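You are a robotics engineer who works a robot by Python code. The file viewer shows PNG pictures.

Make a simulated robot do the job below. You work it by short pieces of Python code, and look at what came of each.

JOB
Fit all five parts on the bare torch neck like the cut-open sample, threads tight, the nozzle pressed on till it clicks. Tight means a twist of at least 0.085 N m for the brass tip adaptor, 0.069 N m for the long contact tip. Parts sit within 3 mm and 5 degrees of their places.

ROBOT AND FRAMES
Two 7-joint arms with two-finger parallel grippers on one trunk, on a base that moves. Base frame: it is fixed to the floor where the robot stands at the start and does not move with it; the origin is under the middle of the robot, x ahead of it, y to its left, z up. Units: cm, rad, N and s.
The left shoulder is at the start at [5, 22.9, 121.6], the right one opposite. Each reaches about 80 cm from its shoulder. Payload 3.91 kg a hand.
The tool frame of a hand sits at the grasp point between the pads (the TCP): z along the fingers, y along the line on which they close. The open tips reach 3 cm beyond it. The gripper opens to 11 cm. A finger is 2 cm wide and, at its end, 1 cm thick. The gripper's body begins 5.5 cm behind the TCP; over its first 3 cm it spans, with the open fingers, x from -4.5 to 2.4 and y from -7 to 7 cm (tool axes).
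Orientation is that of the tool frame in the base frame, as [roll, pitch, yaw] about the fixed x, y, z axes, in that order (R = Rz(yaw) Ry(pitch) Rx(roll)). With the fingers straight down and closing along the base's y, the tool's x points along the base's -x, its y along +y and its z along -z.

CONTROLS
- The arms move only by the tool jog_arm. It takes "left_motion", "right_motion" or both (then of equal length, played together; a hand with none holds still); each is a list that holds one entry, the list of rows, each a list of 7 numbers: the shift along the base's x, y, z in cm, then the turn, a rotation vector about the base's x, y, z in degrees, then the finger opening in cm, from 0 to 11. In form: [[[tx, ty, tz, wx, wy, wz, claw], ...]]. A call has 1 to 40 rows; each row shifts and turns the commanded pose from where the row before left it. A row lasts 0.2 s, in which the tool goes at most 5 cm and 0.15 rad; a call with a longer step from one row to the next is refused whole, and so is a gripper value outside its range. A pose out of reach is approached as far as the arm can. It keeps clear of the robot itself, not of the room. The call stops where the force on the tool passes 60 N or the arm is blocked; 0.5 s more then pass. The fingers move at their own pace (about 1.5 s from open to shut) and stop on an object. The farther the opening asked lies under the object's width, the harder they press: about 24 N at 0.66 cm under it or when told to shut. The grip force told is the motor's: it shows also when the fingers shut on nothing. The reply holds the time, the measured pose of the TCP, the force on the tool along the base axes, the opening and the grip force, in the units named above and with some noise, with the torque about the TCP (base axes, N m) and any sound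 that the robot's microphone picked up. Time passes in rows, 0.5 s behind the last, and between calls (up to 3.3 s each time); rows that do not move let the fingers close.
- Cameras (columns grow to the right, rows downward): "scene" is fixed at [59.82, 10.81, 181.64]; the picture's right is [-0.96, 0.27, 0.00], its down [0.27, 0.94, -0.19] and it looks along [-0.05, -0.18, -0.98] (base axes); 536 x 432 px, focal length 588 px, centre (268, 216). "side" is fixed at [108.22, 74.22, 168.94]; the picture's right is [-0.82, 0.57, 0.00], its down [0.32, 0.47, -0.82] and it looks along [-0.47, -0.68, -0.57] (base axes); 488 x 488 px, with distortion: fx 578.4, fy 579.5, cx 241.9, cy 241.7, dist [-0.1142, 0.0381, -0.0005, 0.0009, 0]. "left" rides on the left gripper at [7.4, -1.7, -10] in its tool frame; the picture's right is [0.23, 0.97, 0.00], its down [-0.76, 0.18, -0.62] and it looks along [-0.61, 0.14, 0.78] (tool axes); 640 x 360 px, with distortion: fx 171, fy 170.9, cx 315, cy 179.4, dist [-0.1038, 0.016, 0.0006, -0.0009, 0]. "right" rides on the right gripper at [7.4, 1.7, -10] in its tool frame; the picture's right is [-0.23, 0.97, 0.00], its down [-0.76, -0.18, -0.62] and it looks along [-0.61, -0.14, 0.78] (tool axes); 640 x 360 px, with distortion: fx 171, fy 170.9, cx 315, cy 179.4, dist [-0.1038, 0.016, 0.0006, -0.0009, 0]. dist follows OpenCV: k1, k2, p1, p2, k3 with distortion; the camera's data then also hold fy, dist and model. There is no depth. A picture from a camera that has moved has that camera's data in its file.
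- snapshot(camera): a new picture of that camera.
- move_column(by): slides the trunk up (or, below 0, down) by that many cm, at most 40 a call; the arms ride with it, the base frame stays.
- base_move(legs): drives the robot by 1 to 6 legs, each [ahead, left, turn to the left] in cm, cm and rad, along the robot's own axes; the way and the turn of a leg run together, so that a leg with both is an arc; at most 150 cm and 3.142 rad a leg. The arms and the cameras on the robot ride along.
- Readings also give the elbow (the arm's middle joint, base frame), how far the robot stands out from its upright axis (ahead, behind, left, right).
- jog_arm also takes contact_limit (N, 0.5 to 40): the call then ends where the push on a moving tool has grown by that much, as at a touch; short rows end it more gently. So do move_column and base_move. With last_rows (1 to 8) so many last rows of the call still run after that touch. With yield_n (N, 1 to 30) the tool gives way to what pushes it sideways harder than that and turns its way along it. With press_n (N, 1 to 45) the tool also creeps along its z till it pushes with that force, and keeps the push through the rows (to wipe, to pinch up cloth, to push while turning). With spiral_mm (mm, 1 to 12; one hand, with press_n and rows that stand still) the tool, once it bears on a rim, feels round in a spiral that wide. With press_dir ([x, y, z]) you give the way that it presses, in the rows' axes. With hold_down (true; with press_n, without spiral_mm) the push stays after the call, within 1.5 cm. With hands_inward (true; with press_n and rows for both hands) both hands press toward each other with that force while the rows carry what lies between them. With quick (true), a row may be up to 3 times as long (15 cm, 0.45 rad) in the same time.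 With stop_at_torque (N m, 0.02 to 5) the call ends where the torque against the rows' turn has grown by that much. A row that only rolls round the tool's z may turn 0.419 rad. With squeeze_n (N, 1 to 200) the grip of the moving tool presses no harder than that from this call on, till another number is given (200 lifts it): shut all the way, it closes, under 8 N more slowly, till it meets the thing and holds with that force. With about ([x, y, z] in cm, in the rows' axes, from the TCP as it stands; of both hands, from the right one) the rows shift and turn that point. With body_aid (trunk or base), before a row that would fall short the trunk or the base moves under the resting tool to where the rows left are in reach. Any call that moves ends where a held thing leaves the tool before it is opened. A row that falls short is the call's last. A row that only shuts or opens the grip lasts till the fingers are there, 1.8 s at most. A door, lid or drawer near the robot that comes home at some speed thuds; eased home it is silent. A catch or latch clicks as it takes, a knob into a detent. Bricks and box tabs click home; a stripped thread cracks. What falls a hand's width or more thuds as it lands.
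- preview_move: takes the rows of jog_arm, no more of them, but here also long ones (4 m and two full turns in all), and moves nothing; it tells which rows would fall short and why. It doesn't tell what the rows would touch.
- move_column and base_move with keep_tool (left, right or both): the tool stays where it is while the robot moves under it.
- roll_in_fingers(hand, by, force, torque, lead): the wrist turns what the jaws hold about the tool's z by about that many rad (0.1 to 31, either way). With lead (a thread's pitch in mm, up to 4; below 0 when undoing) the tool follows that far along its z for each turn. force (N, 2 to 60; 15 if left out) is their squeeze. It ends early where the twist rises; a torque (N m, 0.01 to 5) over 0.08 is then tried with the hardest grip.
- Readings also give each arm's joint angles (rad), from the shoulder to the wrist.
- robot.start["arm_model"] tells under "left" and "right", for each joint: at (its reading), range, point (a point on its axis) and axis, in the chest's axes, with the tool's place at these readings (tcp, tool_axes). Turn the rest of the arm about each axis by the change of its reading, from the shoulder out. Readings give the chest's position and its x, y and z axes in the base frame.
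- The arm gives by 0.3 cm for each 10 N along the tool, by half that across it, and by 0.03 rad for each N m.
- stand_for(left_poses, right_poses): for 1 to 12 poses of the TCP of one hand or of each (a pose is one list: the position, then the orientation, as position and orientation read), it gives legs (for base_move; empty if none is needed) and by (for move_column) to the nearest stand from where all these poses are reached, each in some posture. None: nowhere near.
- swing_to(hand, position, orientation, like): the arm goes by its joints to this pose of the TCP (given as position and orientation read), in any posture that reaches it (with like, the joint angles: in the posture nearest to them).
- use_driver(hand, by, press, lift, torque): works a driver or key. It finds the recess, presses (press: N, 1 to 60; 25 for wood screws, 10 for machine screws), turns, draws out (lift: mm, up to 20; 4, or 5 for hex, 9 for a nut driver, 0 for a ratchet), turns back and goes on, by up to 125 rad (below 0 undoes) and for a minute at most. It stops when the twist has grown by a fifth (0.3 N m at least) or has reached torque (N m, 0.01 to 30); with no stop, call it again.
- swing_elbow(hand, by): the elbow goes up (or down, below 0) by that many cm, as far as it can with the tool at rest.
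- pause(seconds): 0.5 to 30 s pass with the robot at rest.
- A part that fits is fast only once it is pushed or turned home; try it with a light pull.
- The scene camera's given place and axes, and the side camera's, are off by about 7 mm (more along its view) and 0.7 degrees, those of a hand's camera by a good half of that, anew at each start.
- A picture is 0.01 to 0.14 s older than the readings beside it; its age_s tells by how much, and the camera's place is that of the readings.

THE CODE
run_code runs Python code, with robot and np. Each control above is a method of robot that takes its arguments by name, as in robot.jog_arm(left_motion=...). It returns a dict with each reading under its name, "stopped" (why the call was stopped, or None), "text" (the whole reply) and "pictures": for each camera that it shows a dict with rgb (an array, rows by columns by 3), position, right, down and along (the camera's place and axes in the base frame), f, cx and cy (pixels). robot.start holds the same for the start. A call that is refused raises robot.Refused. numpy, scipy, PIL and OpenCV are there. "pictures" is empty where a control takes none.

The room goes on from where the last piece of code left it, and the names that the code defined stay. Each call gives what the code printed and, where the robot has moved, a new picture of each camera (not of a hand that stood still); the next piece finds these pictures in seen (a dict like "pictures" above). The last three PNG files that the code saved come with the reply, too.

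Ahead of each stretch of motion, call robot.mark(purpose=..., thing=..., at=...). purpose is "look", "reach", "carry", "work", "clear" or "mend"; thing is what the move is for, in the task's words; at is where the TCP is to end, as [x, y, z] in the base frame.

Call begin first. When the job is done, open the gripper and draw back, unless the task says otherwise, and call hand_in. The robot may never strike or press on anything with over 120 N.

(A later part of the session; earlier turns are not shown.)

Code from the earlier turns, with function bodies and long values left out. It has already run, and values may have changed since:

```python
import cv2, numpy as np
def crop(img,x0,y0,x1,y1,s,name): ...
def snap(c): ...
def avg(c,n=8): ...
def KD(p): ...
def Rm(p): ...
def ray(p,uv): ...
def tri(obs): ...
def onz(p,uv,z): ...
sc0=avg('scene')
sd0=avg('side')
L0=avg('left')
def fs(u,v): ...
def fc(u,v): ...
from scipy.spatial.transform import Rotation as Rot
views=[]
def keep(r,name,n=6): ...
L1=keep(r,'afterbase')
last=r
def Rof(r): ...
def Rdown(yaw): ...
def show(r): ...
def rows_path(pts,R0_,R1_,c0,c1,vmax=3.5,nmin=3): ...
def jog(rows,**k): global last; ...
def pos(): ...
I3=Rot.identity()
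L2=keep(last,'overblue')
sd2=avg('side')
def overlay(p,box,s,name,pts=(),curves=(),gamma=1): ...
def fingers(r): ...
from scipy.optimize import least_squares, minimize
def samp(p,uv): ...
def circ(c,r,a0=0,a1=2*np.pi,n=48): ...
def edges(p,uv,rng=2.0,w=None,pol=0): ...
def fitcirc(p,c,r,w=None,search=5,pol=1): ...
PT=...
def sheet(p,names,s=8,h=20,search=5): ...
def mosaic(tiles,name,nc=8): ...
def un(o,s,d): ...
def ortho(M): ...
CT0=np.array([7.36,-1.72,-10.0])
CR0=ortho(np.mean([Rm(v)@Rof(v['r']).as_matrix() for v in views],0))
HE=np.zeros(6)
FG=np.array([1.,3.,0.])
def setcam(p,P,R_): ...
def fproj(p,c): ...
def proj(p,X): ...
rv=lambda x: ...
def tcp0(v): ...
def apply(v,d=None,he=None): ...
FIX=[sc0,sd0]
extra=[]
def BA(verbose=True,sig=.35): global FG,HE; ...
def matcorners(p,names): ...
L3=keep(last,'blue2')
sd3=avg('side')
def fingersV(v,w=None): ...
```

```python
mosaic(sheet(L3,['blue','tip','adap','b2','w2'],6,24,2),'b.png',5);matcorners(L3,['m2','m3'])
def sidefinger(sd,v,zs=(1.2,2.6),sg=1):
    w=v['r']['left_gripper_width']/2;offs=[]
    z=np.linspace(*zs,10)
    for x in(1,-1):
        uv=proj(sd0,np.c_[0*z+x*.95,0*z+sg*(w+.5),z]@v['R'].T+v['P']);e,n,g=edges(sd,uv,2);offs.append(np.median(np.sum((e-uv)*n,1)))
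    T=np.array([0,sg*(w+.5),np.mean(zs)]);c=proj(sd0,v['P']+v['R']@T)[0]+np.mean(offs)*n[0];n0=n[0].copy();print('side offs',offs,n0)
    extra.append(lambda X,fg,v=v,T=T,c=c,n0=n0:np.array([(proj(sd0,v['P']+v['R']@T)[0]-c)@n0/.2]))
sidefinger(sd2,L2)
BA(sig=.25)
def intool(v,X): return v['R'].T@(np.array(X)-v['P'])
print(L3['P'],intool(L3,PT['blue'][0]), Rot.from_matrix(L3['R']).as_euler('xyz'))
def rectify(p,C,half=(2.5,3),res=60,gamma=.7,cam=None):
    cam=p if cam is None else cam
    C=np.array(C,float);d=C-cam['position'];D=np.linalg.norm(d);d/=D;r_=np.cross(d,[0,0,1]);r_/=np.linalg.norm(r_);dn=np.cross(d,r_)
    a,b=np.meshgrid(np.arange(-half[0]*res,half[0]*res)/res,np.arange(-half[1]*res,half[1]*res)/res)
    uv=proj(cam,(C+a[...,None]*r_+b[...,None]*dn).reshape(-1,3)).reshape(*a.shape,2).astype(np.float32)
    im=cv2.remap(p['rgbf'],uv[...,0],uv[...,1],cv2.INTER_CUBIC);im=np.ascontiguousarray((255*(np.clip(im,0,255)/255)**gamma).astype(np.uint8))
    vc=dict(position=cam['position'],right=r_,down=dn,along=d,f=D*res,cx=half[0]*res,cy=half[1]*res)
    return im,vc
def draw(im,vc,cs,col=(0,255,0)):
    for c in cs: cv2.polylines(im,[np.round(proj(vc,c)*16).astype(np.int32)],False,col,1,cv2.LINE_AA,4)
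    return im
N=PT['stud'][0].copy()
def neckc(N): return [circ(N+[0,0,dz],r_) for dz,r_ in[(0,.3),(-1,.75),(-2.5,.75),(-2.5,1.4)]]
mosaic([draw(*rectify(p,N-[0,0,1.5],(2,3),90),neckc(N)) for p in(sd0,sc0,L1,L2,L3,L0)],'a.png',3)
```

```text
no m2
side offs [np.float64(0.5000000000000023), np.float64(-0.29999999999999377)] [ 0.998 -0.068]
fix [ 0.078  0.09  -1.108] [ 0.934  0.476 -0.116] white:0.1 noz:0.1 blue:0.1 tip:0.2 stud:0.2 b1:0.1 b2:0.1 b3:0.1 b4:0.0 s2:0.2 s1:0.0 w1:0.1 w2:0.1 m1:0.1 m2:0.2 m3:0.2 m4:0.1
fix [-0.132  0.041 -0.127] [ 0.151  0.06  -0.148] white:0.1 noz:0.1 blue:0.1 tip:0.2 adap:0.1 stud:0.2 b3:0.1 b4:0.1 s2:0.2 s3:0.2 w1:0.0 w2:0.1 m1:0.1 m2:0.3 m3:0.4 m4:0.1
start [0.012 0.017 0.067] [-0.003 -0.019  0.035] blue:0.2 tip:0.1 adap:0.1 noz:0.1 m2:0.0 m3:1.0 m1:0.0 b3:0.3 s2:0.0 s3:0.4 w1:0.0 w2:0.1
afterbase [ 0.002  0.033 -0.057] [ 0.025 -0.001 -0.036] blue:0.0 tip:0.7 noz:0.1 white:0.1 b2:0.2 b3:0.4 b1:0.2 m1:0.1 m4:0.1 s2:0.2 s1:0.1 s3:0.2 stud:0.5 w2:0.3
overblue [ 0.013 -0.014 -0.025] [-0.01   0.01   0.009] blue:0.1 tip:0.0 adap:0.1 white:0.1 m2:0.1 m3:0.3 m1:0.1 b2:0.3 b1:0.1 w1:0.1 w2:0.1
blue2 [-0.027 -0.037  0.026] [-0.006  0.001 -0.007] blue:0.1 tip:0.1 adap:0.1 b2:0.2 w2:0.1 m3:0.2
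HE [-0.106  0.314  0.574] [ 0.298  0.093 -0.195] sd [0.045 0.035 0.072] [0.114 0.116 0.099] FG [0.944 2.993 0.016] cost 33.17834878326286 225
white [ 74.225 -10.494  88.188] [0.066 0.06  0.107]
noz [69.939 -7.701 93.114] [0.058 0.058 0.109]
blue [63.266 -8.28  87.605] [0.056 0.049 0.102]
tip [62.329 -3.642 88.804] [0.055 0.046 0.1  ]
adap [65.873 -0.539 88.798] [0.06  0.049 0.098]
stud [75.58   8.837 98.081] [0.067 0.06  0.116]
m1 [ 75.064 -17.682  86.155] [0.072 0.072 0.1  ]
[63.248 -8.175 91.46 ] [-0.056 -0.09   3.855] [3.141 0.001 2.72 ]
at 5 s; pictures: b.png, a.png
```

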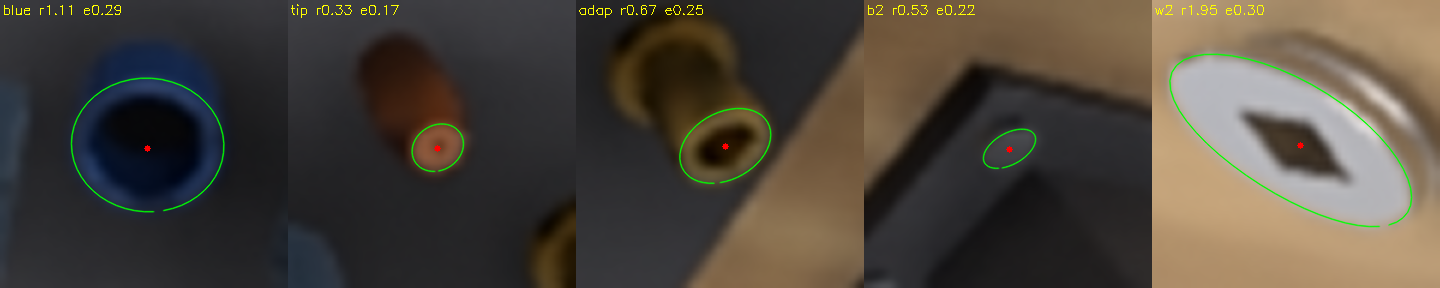

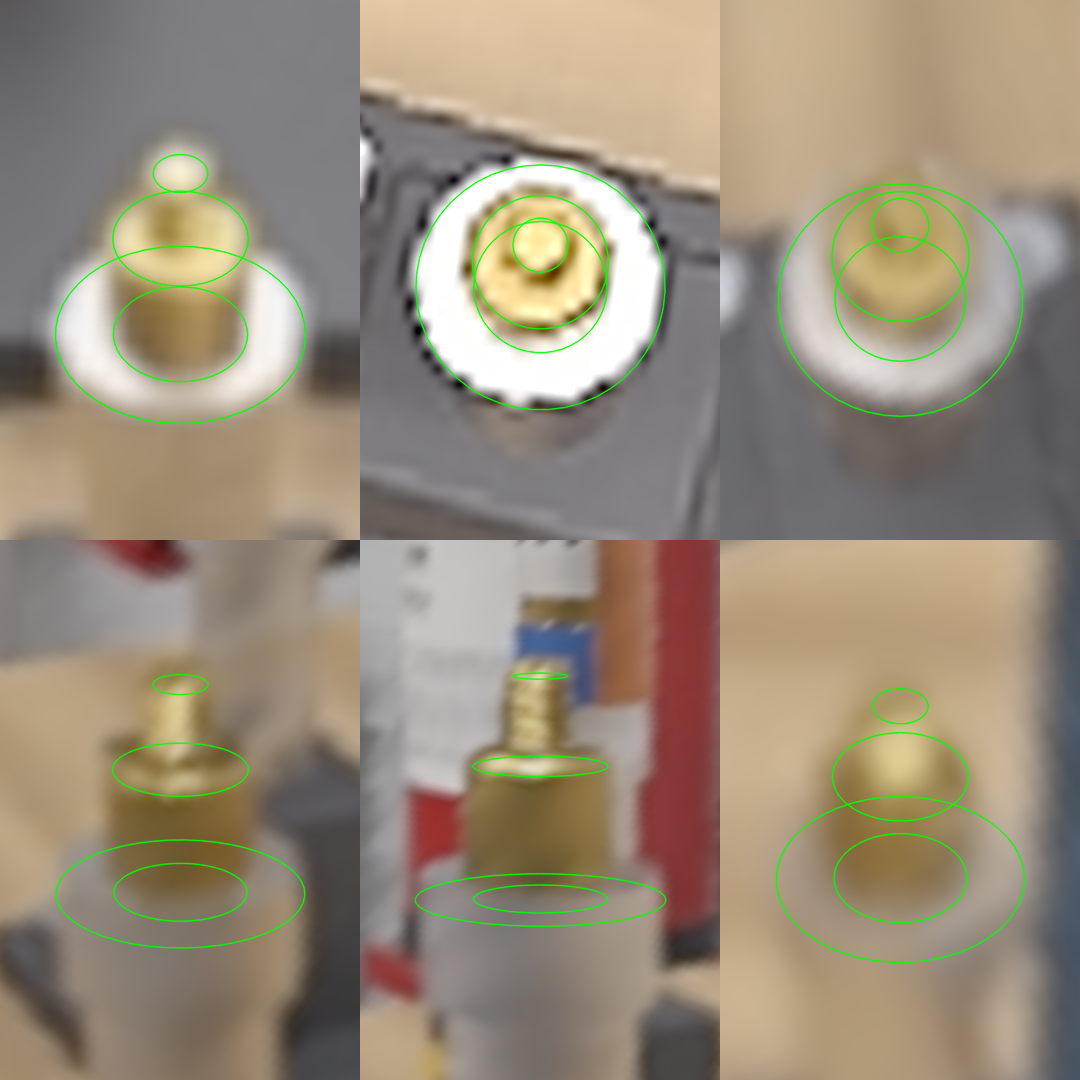

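```python
SM=(PT['s1'][0]+PT['s3'][0])/2;print(SM)
t=[]
for p in(L3,L2,sd0,L1):
    im,vc=rectify(p,[SM[0],SM[1],99.3],(2,5),90)
    if p is L3:
        for z in range(95,104):
            u,v=proj(vc,[SM[0],SM[1],z])[0];cv2.putText(im,'- %d'%z,(0,int(v)+4),0,.5,(0,120,0),1)
    t.append(im)
mosaic(t,'a.png',4)
t=[]
for n in('white','adap','tip','blue'):
    for p in(sd0,L2,L3 if n!='white' else L1):
        t.append(rectify(p,PT[n][0]-[0,0,1.1],(1.8,2.2),70)[0])
mosaic(t,'b.png',6)
```

```text
[88.64 18.29 86.23]
at 5 s; pictures: a.png, b.png
```

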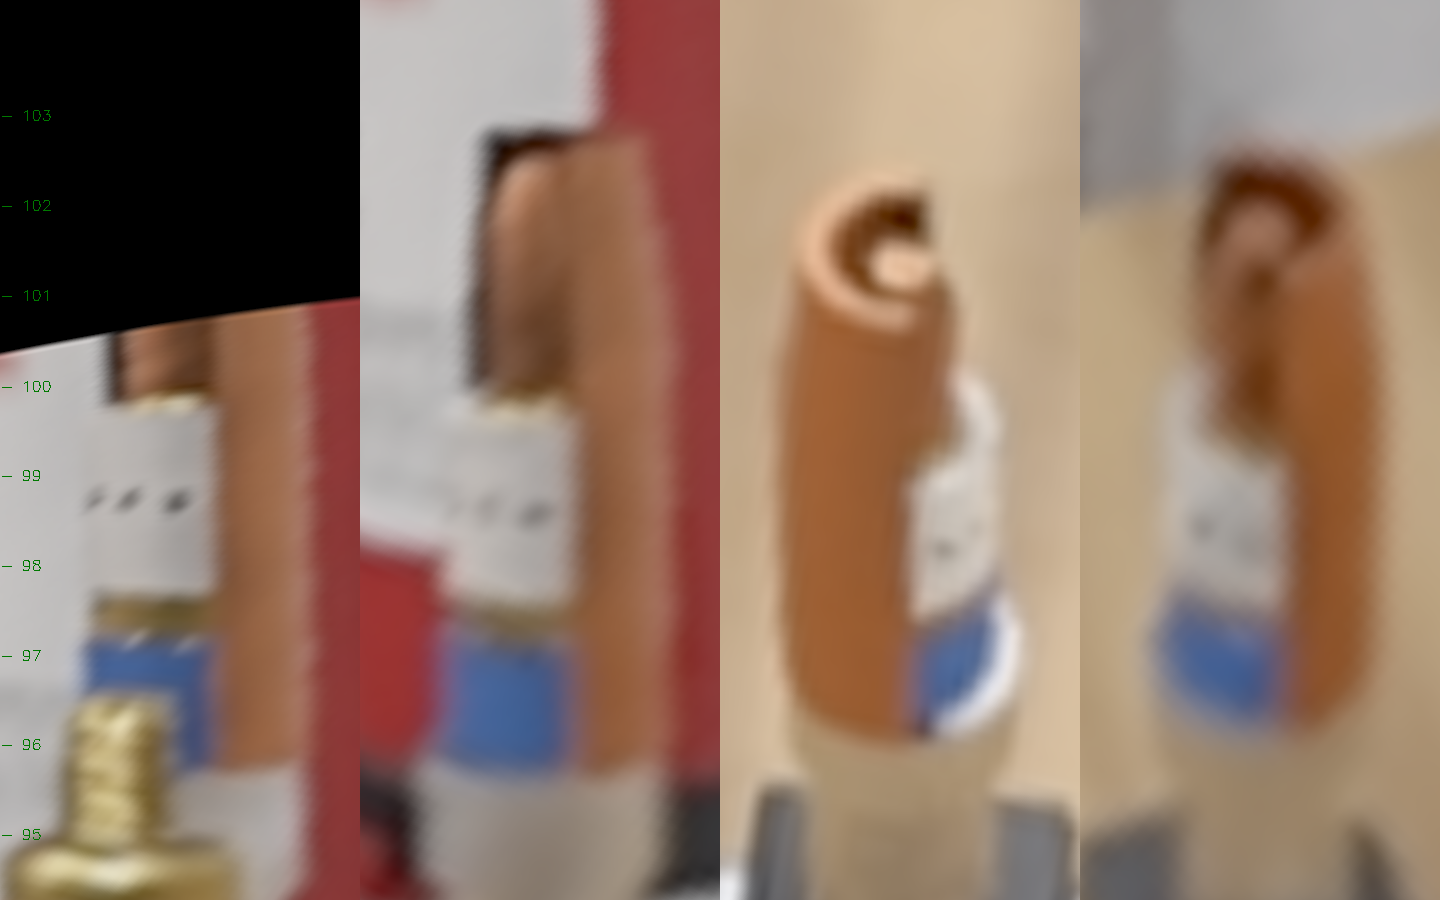

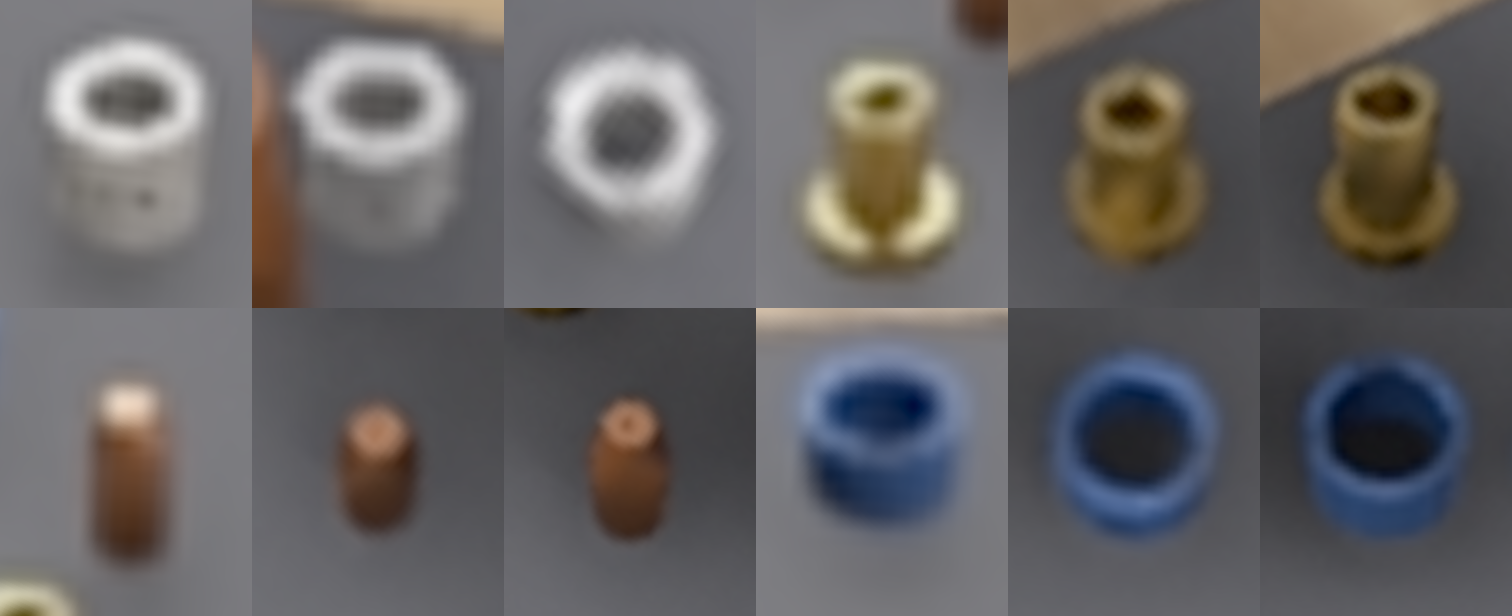

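```python
tgt=np.r_[PT['blue'][0][:2],89.5]
jog(rows_path([L3['P'],tgt],I3,I3,3.8,3.8)+[[0,0,0,0,0,0,0]],squeeze_n=15)
L4=keep(last,'bluegrip');apply(L4);print(L4['P'])
overlay(L4,(260,110,400,200),10,'a.png',curves=[proj(L4,c) for c in fingersV(L4)]+[proj(L4,circ(PT[n][0],PT[n][1])) for n in('blue','tip','adap')],gamma=.7)
```

```text
t: 7.2
left_position: [63.26, -8.32, 89.59]
left_orientation: [-3.141, 0.001, 2.721]
left_contact_force: [-0.2, 0.3, 0.1]
left_ft_torque: [0.01, -0.03, 0.01]
left_gripper_width: 2.11
left_gripper_force: 13.5
left_joint angles: [1.382, 0.583, -1.759, 1.799, -1.798, 1.326, -1.881]
left joints allow a turn about the tool's z of: [1.047, -5.236]
chest position: [20.13, -1.32, 121.66]
[63.225 -8.359 89.596]
at 7 s; pictures: scene, left, side, a.png
```

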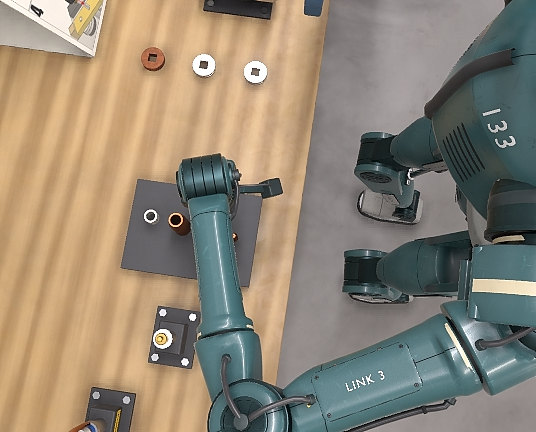

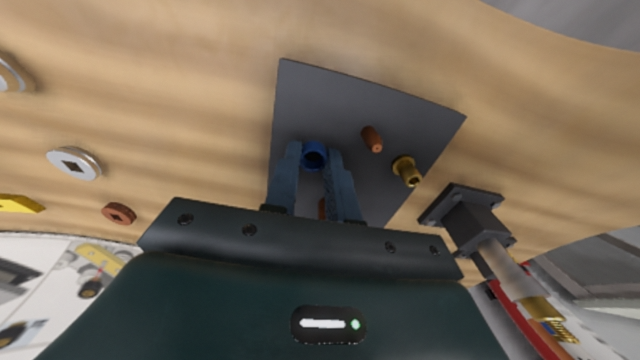

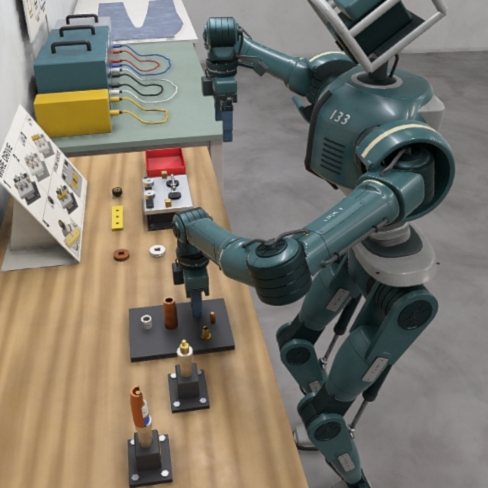

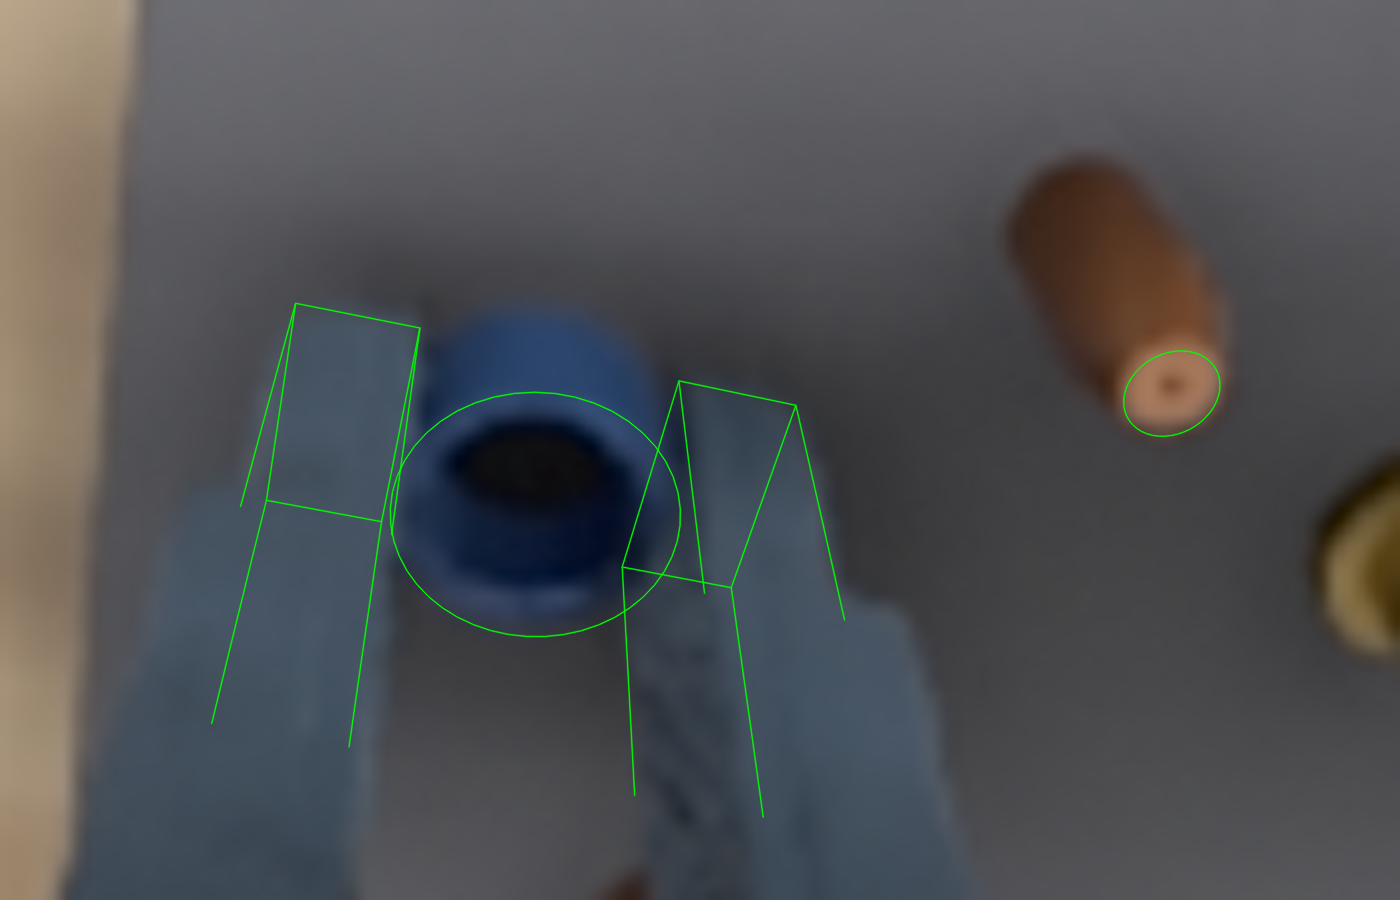

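```python
sheet(L4,['tip','adap','w2'],6,24,2);matcorners(L4,['m3'])
robot.mark(purpose='carry',thing='blue insulator ring',at=[75.58,8.84,99.2])
P=L4['P'];jog(rows_path([P,P+[0,0,5],[72.5,4.5,104.4],[75.58,8.84,104.2]],I3,I3,0,0,vmax=4.5))
L5=keep(last,'blueneck');apply(L5);print(L5['P']);sd5=avg('side')
def neckc(N): return [circ([N[0],N[1],z],r_) for z,r_ in[(98.2,.3),(97.2,.8),(95.8,.8),(95.8,1.38)]]
overlay(L5,(270,100,370,190),12,'a.png',curves=[proj(L5,c) for c in neckc(N)],gamma=.7)
overlay(L5,(270,100,370,190),12,'b.png',gamma=.7)
overlay(sd5,(155,305,215,385),12,'c.png',curves=[proj(sd0,c) for c in fingersV(L5)+neckc(N)],gamma=.7)
```

```text
no m3
t: 9.9
left_position: [75.69, 8.89, 104.28]
left_orientation: [-3.141, 0.001, 2.721]
left_contact_force: [-0.2, -0.1, 0.4]
left_ft_torque: [-0.03, 0.0, 0.02]
left_gripper_width: 2.1
left_gripper_force: 12.8
left_joint angles: [1.637, 1.068, -1.607, 1.74, -1.538, 1.587, -2.47]
left joints allow a turn about the tool's z of: [0.524, -5.411]
chest position: [20.13, -1.32, 121.64]
[ 75.608   8.839 104.257]
at 10 s; pictures: scene, left, side, a.png, b.png, c.png
```

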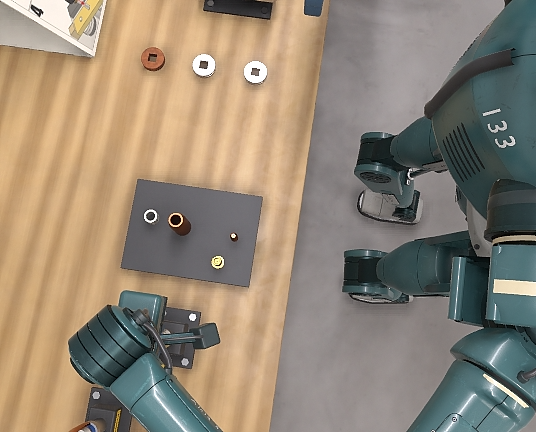

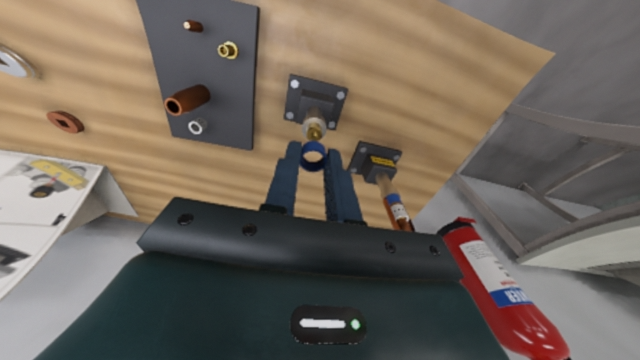

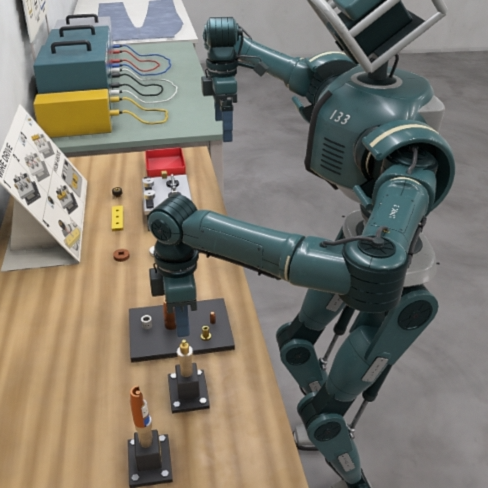

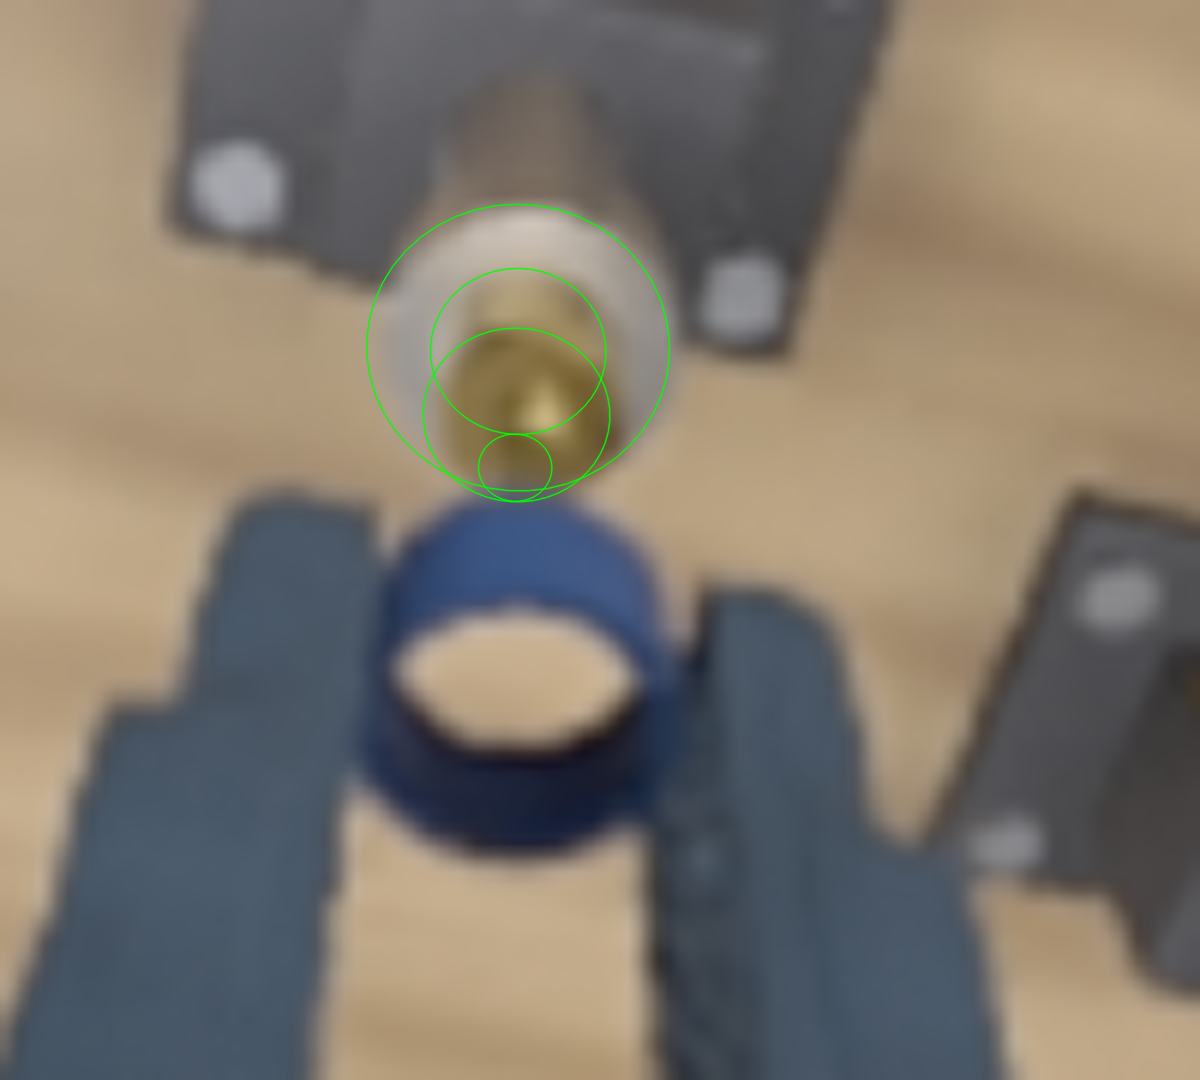

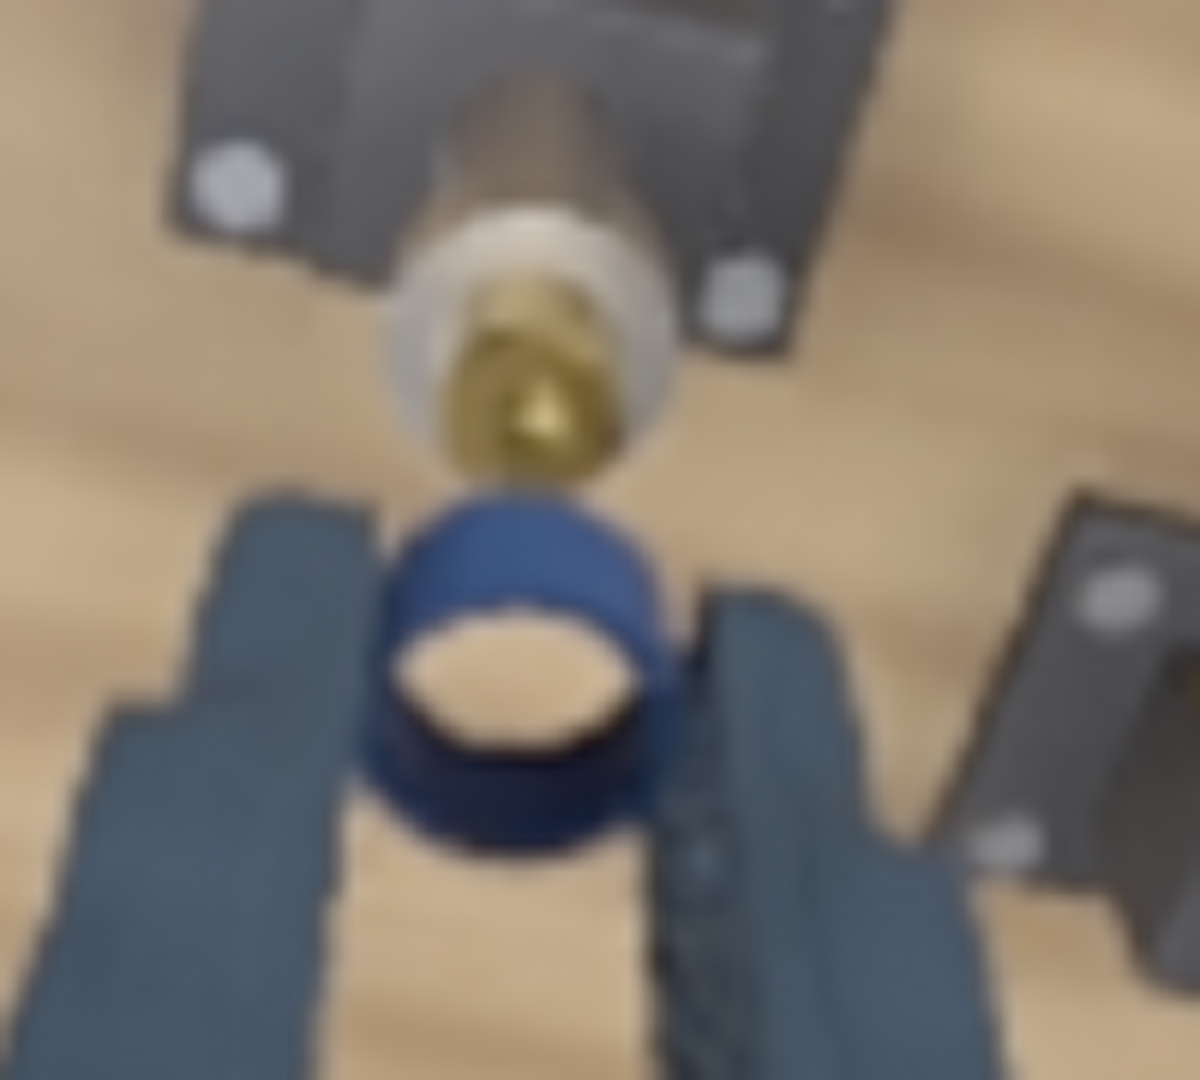

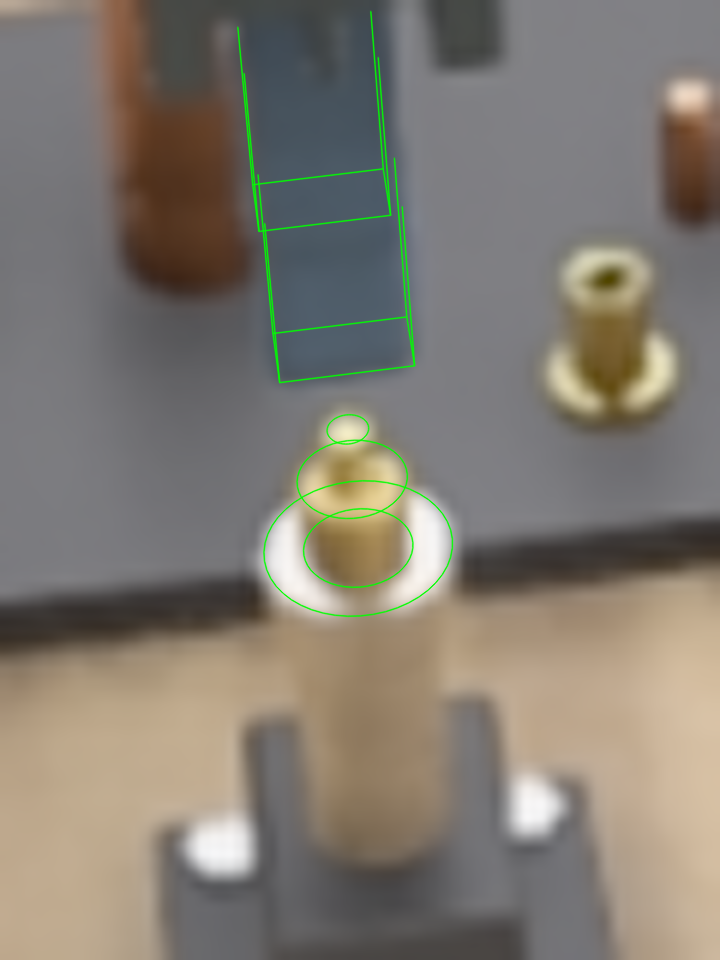

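```python
PT['collar']=(np.array([N[0],N[1],95.8]),1.36,[-.2,.2,1]);PT['core']=(np.array([N[0],N[1],97.2]),.78,[.3,0,-1])
extra.append(lambda X,fg:np.r_[(X['collar'][:2]-X['stud'][:2])/.01,(X['core'][:2]-X['stud'][:2])/.01,(X['core'][2]-X['collar'][2]-1.4)/.05])
t=sheet(L5,['white','noz','tip','adap','b1','b2','b3','b4','s2','s3','collar'],6,18,1.5)+sheet(sc0,['collar'],6,18,1)+sheet(sd0,['collar'],6,18,1)+sheet(L1,['collar'],6,18,1)
mosaic(t,'b.png',7);matcorners(L5,['m1','m4']);L1['obs'].pop('stud');L1['obs'].pop('tip');L0['obs'].pop('m3')
sidefinger(sd5,L5,(1.8,2.7))
BA(sig=.2)
print(L5['P'],'collar in tool',intool(L5,PT['collar'][0]))
def T2W(v,X): return np.array(X)@v['R'].T+v['P']
def fitmodel(v,model,x0,prior,rng=1.5,img=None):
    x=np.array(x0,float)
    for it in range(4):
        M=[edges(v if img is None else img,proj(v,c),rng) for c in model(x)]
        def f(y): return np.concatenate([np.sum((proj(v,c)-e)*n,1)[g>3]/.3 for c,(e,n,g) in zip(model(y),M)]+[(y-x0)/prior])
        o=least_squares(f,x,loss='soft_l1');x=o.x
    print('fit',x,'sd',np.sqrt(np.diag(np.linalg.inv(o.jac.T@o.jac))),'rms',np.sqrt(np.mean(o.fun**2))*.3);return x
d2=np.radians
def ringm(x):
    cx,cy,zt,ro,ri,h=x
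    return [T2W(L5,c) for c in(circ([cx,cy,zt+h],ro,d2(-60),d2(50),14),circ([cx,cy,zt],ro,d2(135),d2(225),14),circ([cx,cy,zt],ri,d2(-60),d2(35),12),circ([cx,cy,zt+h],ri,d2(120),d2(215),12))]
x=fitmodel(L5,ringm,[0,0,2.0,1.11,.85,1.4],np.array([.3,.3,.06,.03,.05,.05]))
overlay(L5,(270,100,370,190),12,'a.png',curves=[proj(L5,c) for c in ringm(x)+neckc(PT['stud'][0])],gamma=.7);
```

```text
no m4
side offs [np.float64(0.20000000000000942), np.float64(-1.6499999999999984)] [ 0.996 -0.094]
fix [ 0.506  0.328 -1.036] [ 0.727  0.246 -0.074] white:0.1 noz:0.1 blue:0.1 tip:0.1 stud:0.2 b1:0.1 b2:0.0 b3:0.1 b4:0.1 s2:0.1 s1:0.1 w1:0.1 w2:0.0 m1:0.0 m2:0.2 m3:0.3 m4:0.2 collar:0.1
fix [-0.337 -0.042  0.239] [ 0.3    0.105 -0.099] white:0.0 noz:0.2 blue:0.1 tip:0.1 adap:0.0 stud:0.1 b3:0.1 b4:0.0 s2:0.1 s3:0.2 w1:0.1 w2:0.2 m1:0.1 m2:0.4 m3:0.3 m4:0.1 collar:0.3
start [0.001 0.042 0.094] [-0.01   0.     0.015] blue:0.1 tip:0.0 adap:0.0 noz:0.1 m2:0.1 m1:0.0 b3:0.2 s2:0.1 s3:0.3 w1:0.1 w2:0.1
afterbase [-0.03   0.026 -0.098] [ 0.011 -0.006  0.002] blue:0.1 noz:0.1 white:0.1 b2:0.1 b3:0.2 b1:0.1 m1:0.1 m4:0.1 s2:0.1 s1:0.1 s3:0.2 w2:0.1 collar:0.1
overblue [ 0.003 -0.011 -0.022] [-0.031  0.011  0.02 ] blue:0.1 tip:0.1 adap:0.2 white:0.1 m2:0.1 m3:0.2 m1:0.2 b2:0.2 b1:0.1 w1:0.1 w2:0.2
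blue2 [-0.027 -0.036  0.022] [-0.01   0.002 -0.007] blue:0.1 tip:0.1 adap:0.1 b2:0.2 w2:0.1 m3:0.2
bluegrip [ 0.09   0.019 -0.001] [ 0.045 -0.014  0.005] tip:0.1 adap:0.2 w2:0.1
blueneck [-0.014 -0.044  0.007] [-0.005 -0.003 -0.036] white:0.1 noz:0.1 tip:0.1 adap:0.3 b1:0.1 b2:0.2 b3:0.1 b4:0.1 s2:0.1 s3:0.1 collar:0.3 m1:0.2
HE [-0.057  0.302  0.526] [ 0.352  0.075 -0.195] sd [0.043 0.032 0.073] [0.096 0.102 0.088] FG [0.95  2.994 0.031] cost 36.852121283937294 273
white [ 74.187 -10.479  88.259] [0.056 0.049 0.094]
noz [69.91  -7.677 93.201] [0.05  0.047 0.094]
blue [63.231 -8.271 87.658] [0.05  0.04  0.092]
tip [62.277 -3.626 88.889] [0.048 0.037 0.087]
adap [65.822 -0.539 88.86 ] [0.049 0.038 0.086]
stud [75.593  8.919 98.344] [0.053 0.045 0.104]
m1 [ 75.043 -17.661  86.226] [0.063 0.059 0.092]
collar [75.598  8.921 96.031] [0.053 0.044 0.098]
core [75.593  8.919 97.431] [0.054 0.046 0.11 ]
[ 75.595   8.794 104.264] collar in tool [0.054 0.117 8.233]
fit [0.072 0.032 2.01  1.094 0.902 1.266] sd [0.043 0.013 0.06  0.015 0.022 0.072] rms 0.21164374465134428
at 10 s; pictures: b.png, a.png
```

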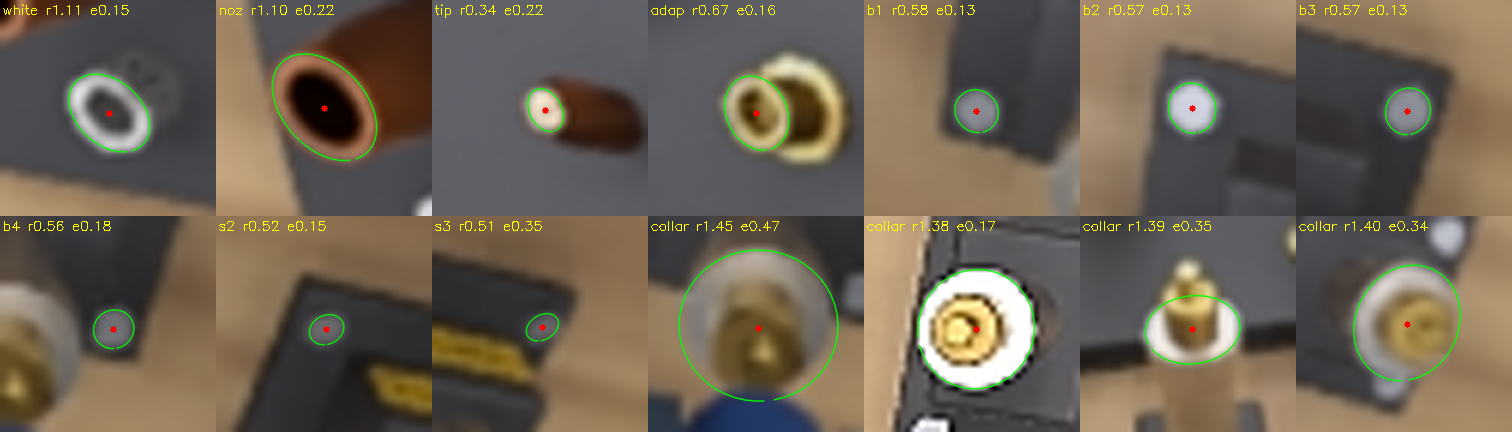

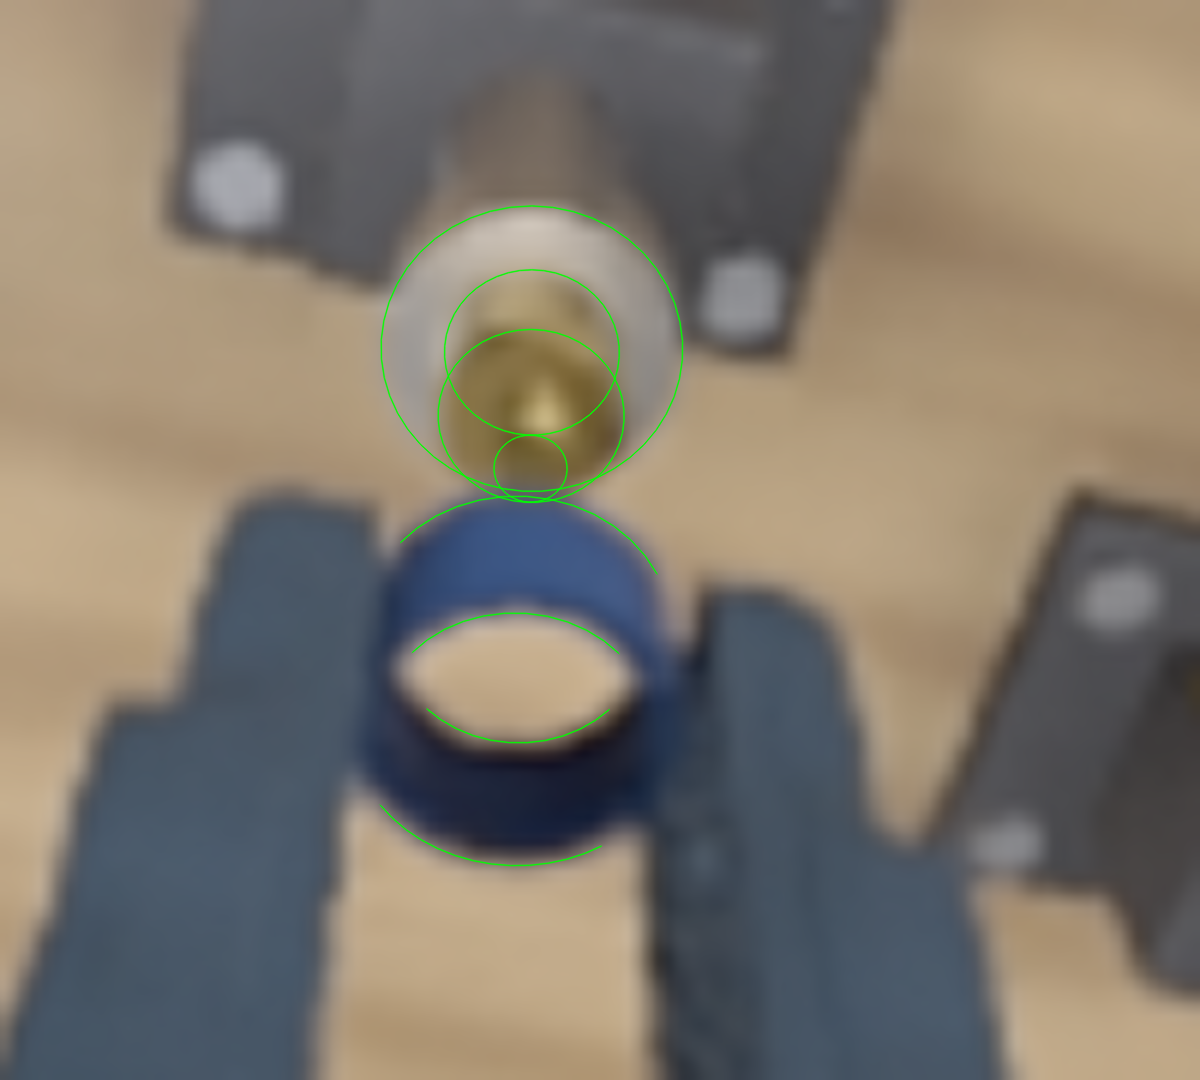

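```python
extra.pop()
def arcfit(p,name,r,arcs,R_=None,w=None,pol=0,rng=1.2,store=True,C=None):
    C=np.array(PT[name][0] if C is None else C);c0=proj(p,C)[0];o=np.zeros(2);dr=0
    a0=np.arctan2(*(p['position']-C)[1::-1])
    for it in range(3):
        A=[];b=[]
        for a,b_ in arcs:
            uv=proj(p,circ(C,r,a0+d2(a),a0+d2(b_),max(6,int((b_-a)/8))))
            t=np.gradient(uv,axis=0);n=np.c_[t[:,1],-t[:,0]];n/=np.linalg.norm(n,axis=1)[:,None];n*=np.sign(np.sum(n*(uv-c0),1))[:,None]
            e,nn,g=edges(p,uv+o+dr*n,rng,w,pol);m=g>2.5
            A.append(np.c_[n,np.ones(len(n))][m]);b.append(np.sum((e-uv)*n,1)[m])
        A=np.vstack(A);b=np.concatenate(b)
        f=least_squares(lambda x:np.r_[A@x-b,x[2]*.5],np.r_[o,dr],loss='soft_l1',f_scale=.2);o=f.x[:2];dr=f.x[2]
    print(name,p.get('name'),'off',o,'dr',round(dr,2),'rms',round(np.sqrt(np.mean(f.fun**2)),2),len(b))
    if store:p['obs'][name]=c0+o
    return c0+o
arcfit(L5,'collar',1.33,[(-150,150)],w=[-.7,0,1],pol=0)
arcfit(L5,'core',.75,[(85,150),(-150,-85)],w=[.3,0,-1],pol=1)
arcfit(sd0,'collar',1.36,[(-125,125)])
BA(False,sig=.2)
print(L5['P'],'collar in tool',intool(L5,PT['collar'][0]),'ring at grasp',intool(L4,PT['blue'][0]),L4['P'])
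x=fitmodel(L5,ringm,[0,0,2.0,1.11,.85,1.35],np.array([.3,.3,.02,.03,.05,.05]))
```

```text
collar blueneck off [-0.215 -0.915] dr 0.12 rms 0.29 36
core blueneck off [ 0.13  -0.867] dr 0.3 rms 0.23 15
collar None off [0.149 0.161] dr 0.17 rms 0.15 31
HE [-0.101  0.305  0.576] [ 0.318  0.064 -0.193] sd [0.04  0.032 0.071] [0.096 0.101 0.088] FG [0.945 2.993 0.016] cost 34.30817428709426 274
white [ 74.223 -10.49   88.188] [0.056 0.049 0.092]
noz [69.943 -7.687 93.134] [0.049 0.046 0.091]
blue [63.263 -8.281 87.59 ] [0.05 0.04 0.09]
tip [62.307 -3.636 88.824] [0.047 0.037 0.085]
adap [65.857 -0.544 88.789] [0.049 0.038 0.084]
stud [75.606  8.92  98.228] [0.054 0.043 0.1  ]
m1 [ 75.079 -17.675  86.154] [0.063 0.059 0.09 ]
collar [75.608  8.919 95.863] [0.054 0.043 0.091]
core [75.607  8.924 97.256] [0.055 0.043 0.095]
[ 75.607   8.807 104.28 ] collar in tool [0.048 0.102 8.417] ring at grasp [0.063 0.036 1.998] [63.305 -8.34  89.589]
fit [0.074 0.027 2.001 1.088 0.896 1.259] sd [0.023 0.01  0.02  0.014 0.02  0.067] rms 0.19825029344486203
at 10 s; pictures: none, as the robot has not moved
```

```python
def down(dxy,dz_fast,dz_slow,claw=0,fast=.5,slow=.2):
    n1=max(1,int(np.ceil(dz_fast/fast)));n2=int(np.ceil(dz_slow/slow));k=max(1,n1-1)
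    return [[float(dxy[0]/k*(i<k)),float(dxy[1]/k*(i<k)),-dz_fast/n1,0,0,0,claw] for i in range(n1)]+[[0,0,-dz_slow/n2,0,0,0,claw] for i in range(n2)]
jog(down([.049,.06],3.2,2.0),contact_limit=4)
L6=keep(last,'blueon');apply(L6);print(L6['P']);sd6=avg('side')
N=PT['stud'][0].copy()
def neckc(N): return [circ([N[0],N[1],z],r_) for z,r_ in[(98.25,.3),(97.26,.78),(95.86,.78),(95.86,1.35)]]
overlay(L6,(270,110,370,200),10,'a.png',curves=[proj(L6,c) for c in neckc(N)],gamma=.7);
```

```text
t: 14.2
left_position: [75.69, 8.93, 99.09]
left_orientation: [3.141, 0.005, 2.719]
left_contact_force: [3.7, -0.4, -0.3]
left_ft_torque: [0.0, -0.05, 0.0]
left_gripper_width: 2.1
left_gripper_force: 13.8
left_joint angles: [1.539, 1.07, -1.639, 1.738, -1.606, 1.477, -2.47]
left joints allow a turn about the tool's z of: [0.524, -5.411]
chest position: [20.15, -1.32, 121.63]
stopped in row 17 (left hand): the force on the tool changed by as much as was asked; the commanded pose now lies on the row's line, as far along as the tool got
[75.666  8.953 99.137]
at 14 s; pictures: scene, left, side, a.png
```

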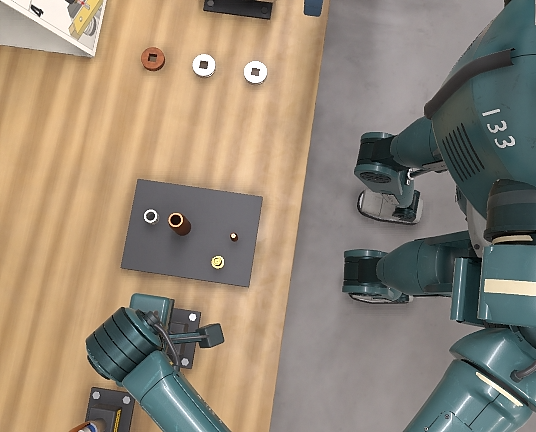

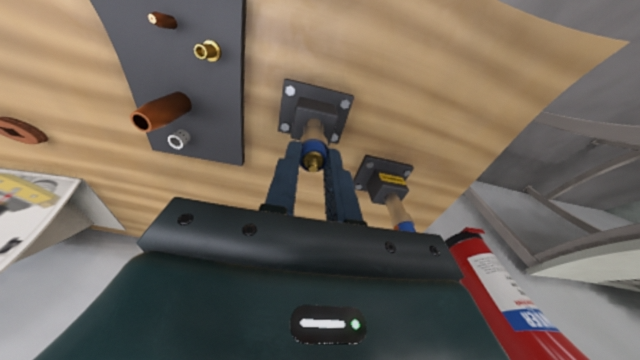

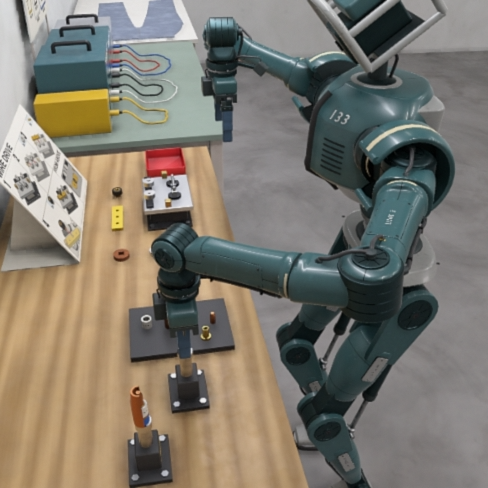

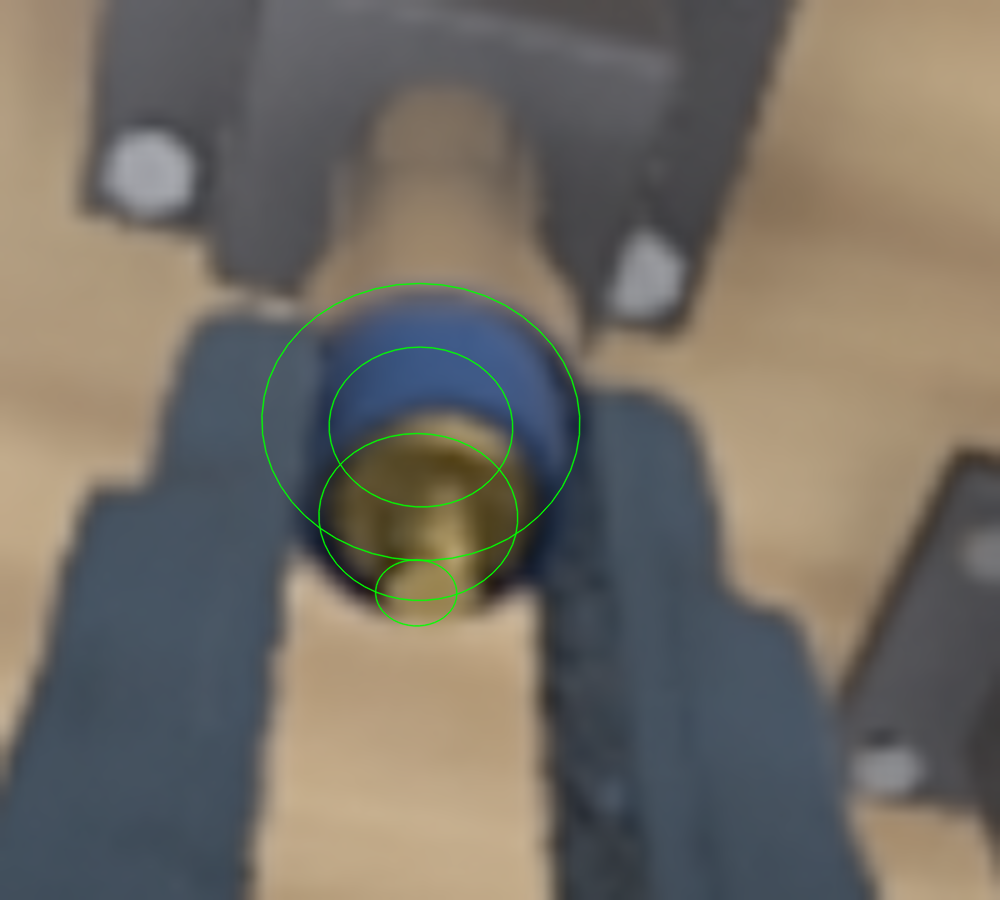

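```python
sheet(L6,['white','noz','tip','adap','b1','b2','b3','s2','s3'],6,18,2.5);matcorners(L6,['m4'])
P=L6['P'];A=PT['adap'][0]
robot.mark(purpose='clear',thing='blue insulator ring',at=[float(P[0]),float(P[1]),float(P[2])])
jog([[0,0,0,0,0,0,3.3]])
robot.mark(purpose='reach',thing='brass tip adaptor',at=[float(A[0]),float(A[1]),90.0])
jog(rows_path([P,P+[0,0,5],[A[0]+2,A[1]+2,102.5],[A[0],A[1],97],[A[0],A[1],92.7]],I3,Rot.from_rotvec([0,0,np.pi/2]),3.3,3.3,vmax=4.5))
L7=keep(last,'adap1');apply(L7);print(L7['P']);sd7=avg('side')
mosaic(sheet(L7,['tip','adap','b1','b2','b3'],8,20,3),'b.png',5)
mosaic([draw(*rectify(p,N-[0,0,1.5],(2,3),110,cam=c),neckc(N)) for p,c in((sd7,sd0),(L7,L7))],'a.png',2)
```

```text
t: 15.4
left_position: [75.69, 8.95, 99.09]
left_orientation: [3.141, 0.005, 2.719]
left_contact_force: [0.1, -0.4, 0.8]
left_mean force: [0.36, -0.2, -0.04]
left_ft_torque: [-0.03, 0.01, 0.03]
left_gripper_width: 3.27
left_gripper_force: 0.1
left_joint angles: [1.538, 1.068, -1.637, 1.737, -1.606, 1.477, -2.47]
left joints allow a turn about the tool's z of: [0.524, -5.411]
chest position: [20.13, -1.32, 121.64]
t: 19.2
left_position: [65.84, -0.55, 92.66]
left_orientation: [-3.141, 0.0, -1.994]
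left_contact_force: [-0.1, -0.2, -0.4]
left_ft_torque: [0.02, -0.02, 0.02]
left_gripper_width: 3.27
left_gripper_force: 0.0
left_joint angles: [1.4, 0.853, -1.686, 1.939, -1.766, 1.386, -0.459]
left joints allow a turn about the tool's z of: [2.443, -3.491]
chest position: [20.11, -1.29, 121.48]
[65.895 -0.566 92.726]
b2 none
b3 none
at 19 s; pictures: scene, left, side, b.png, a.png
```

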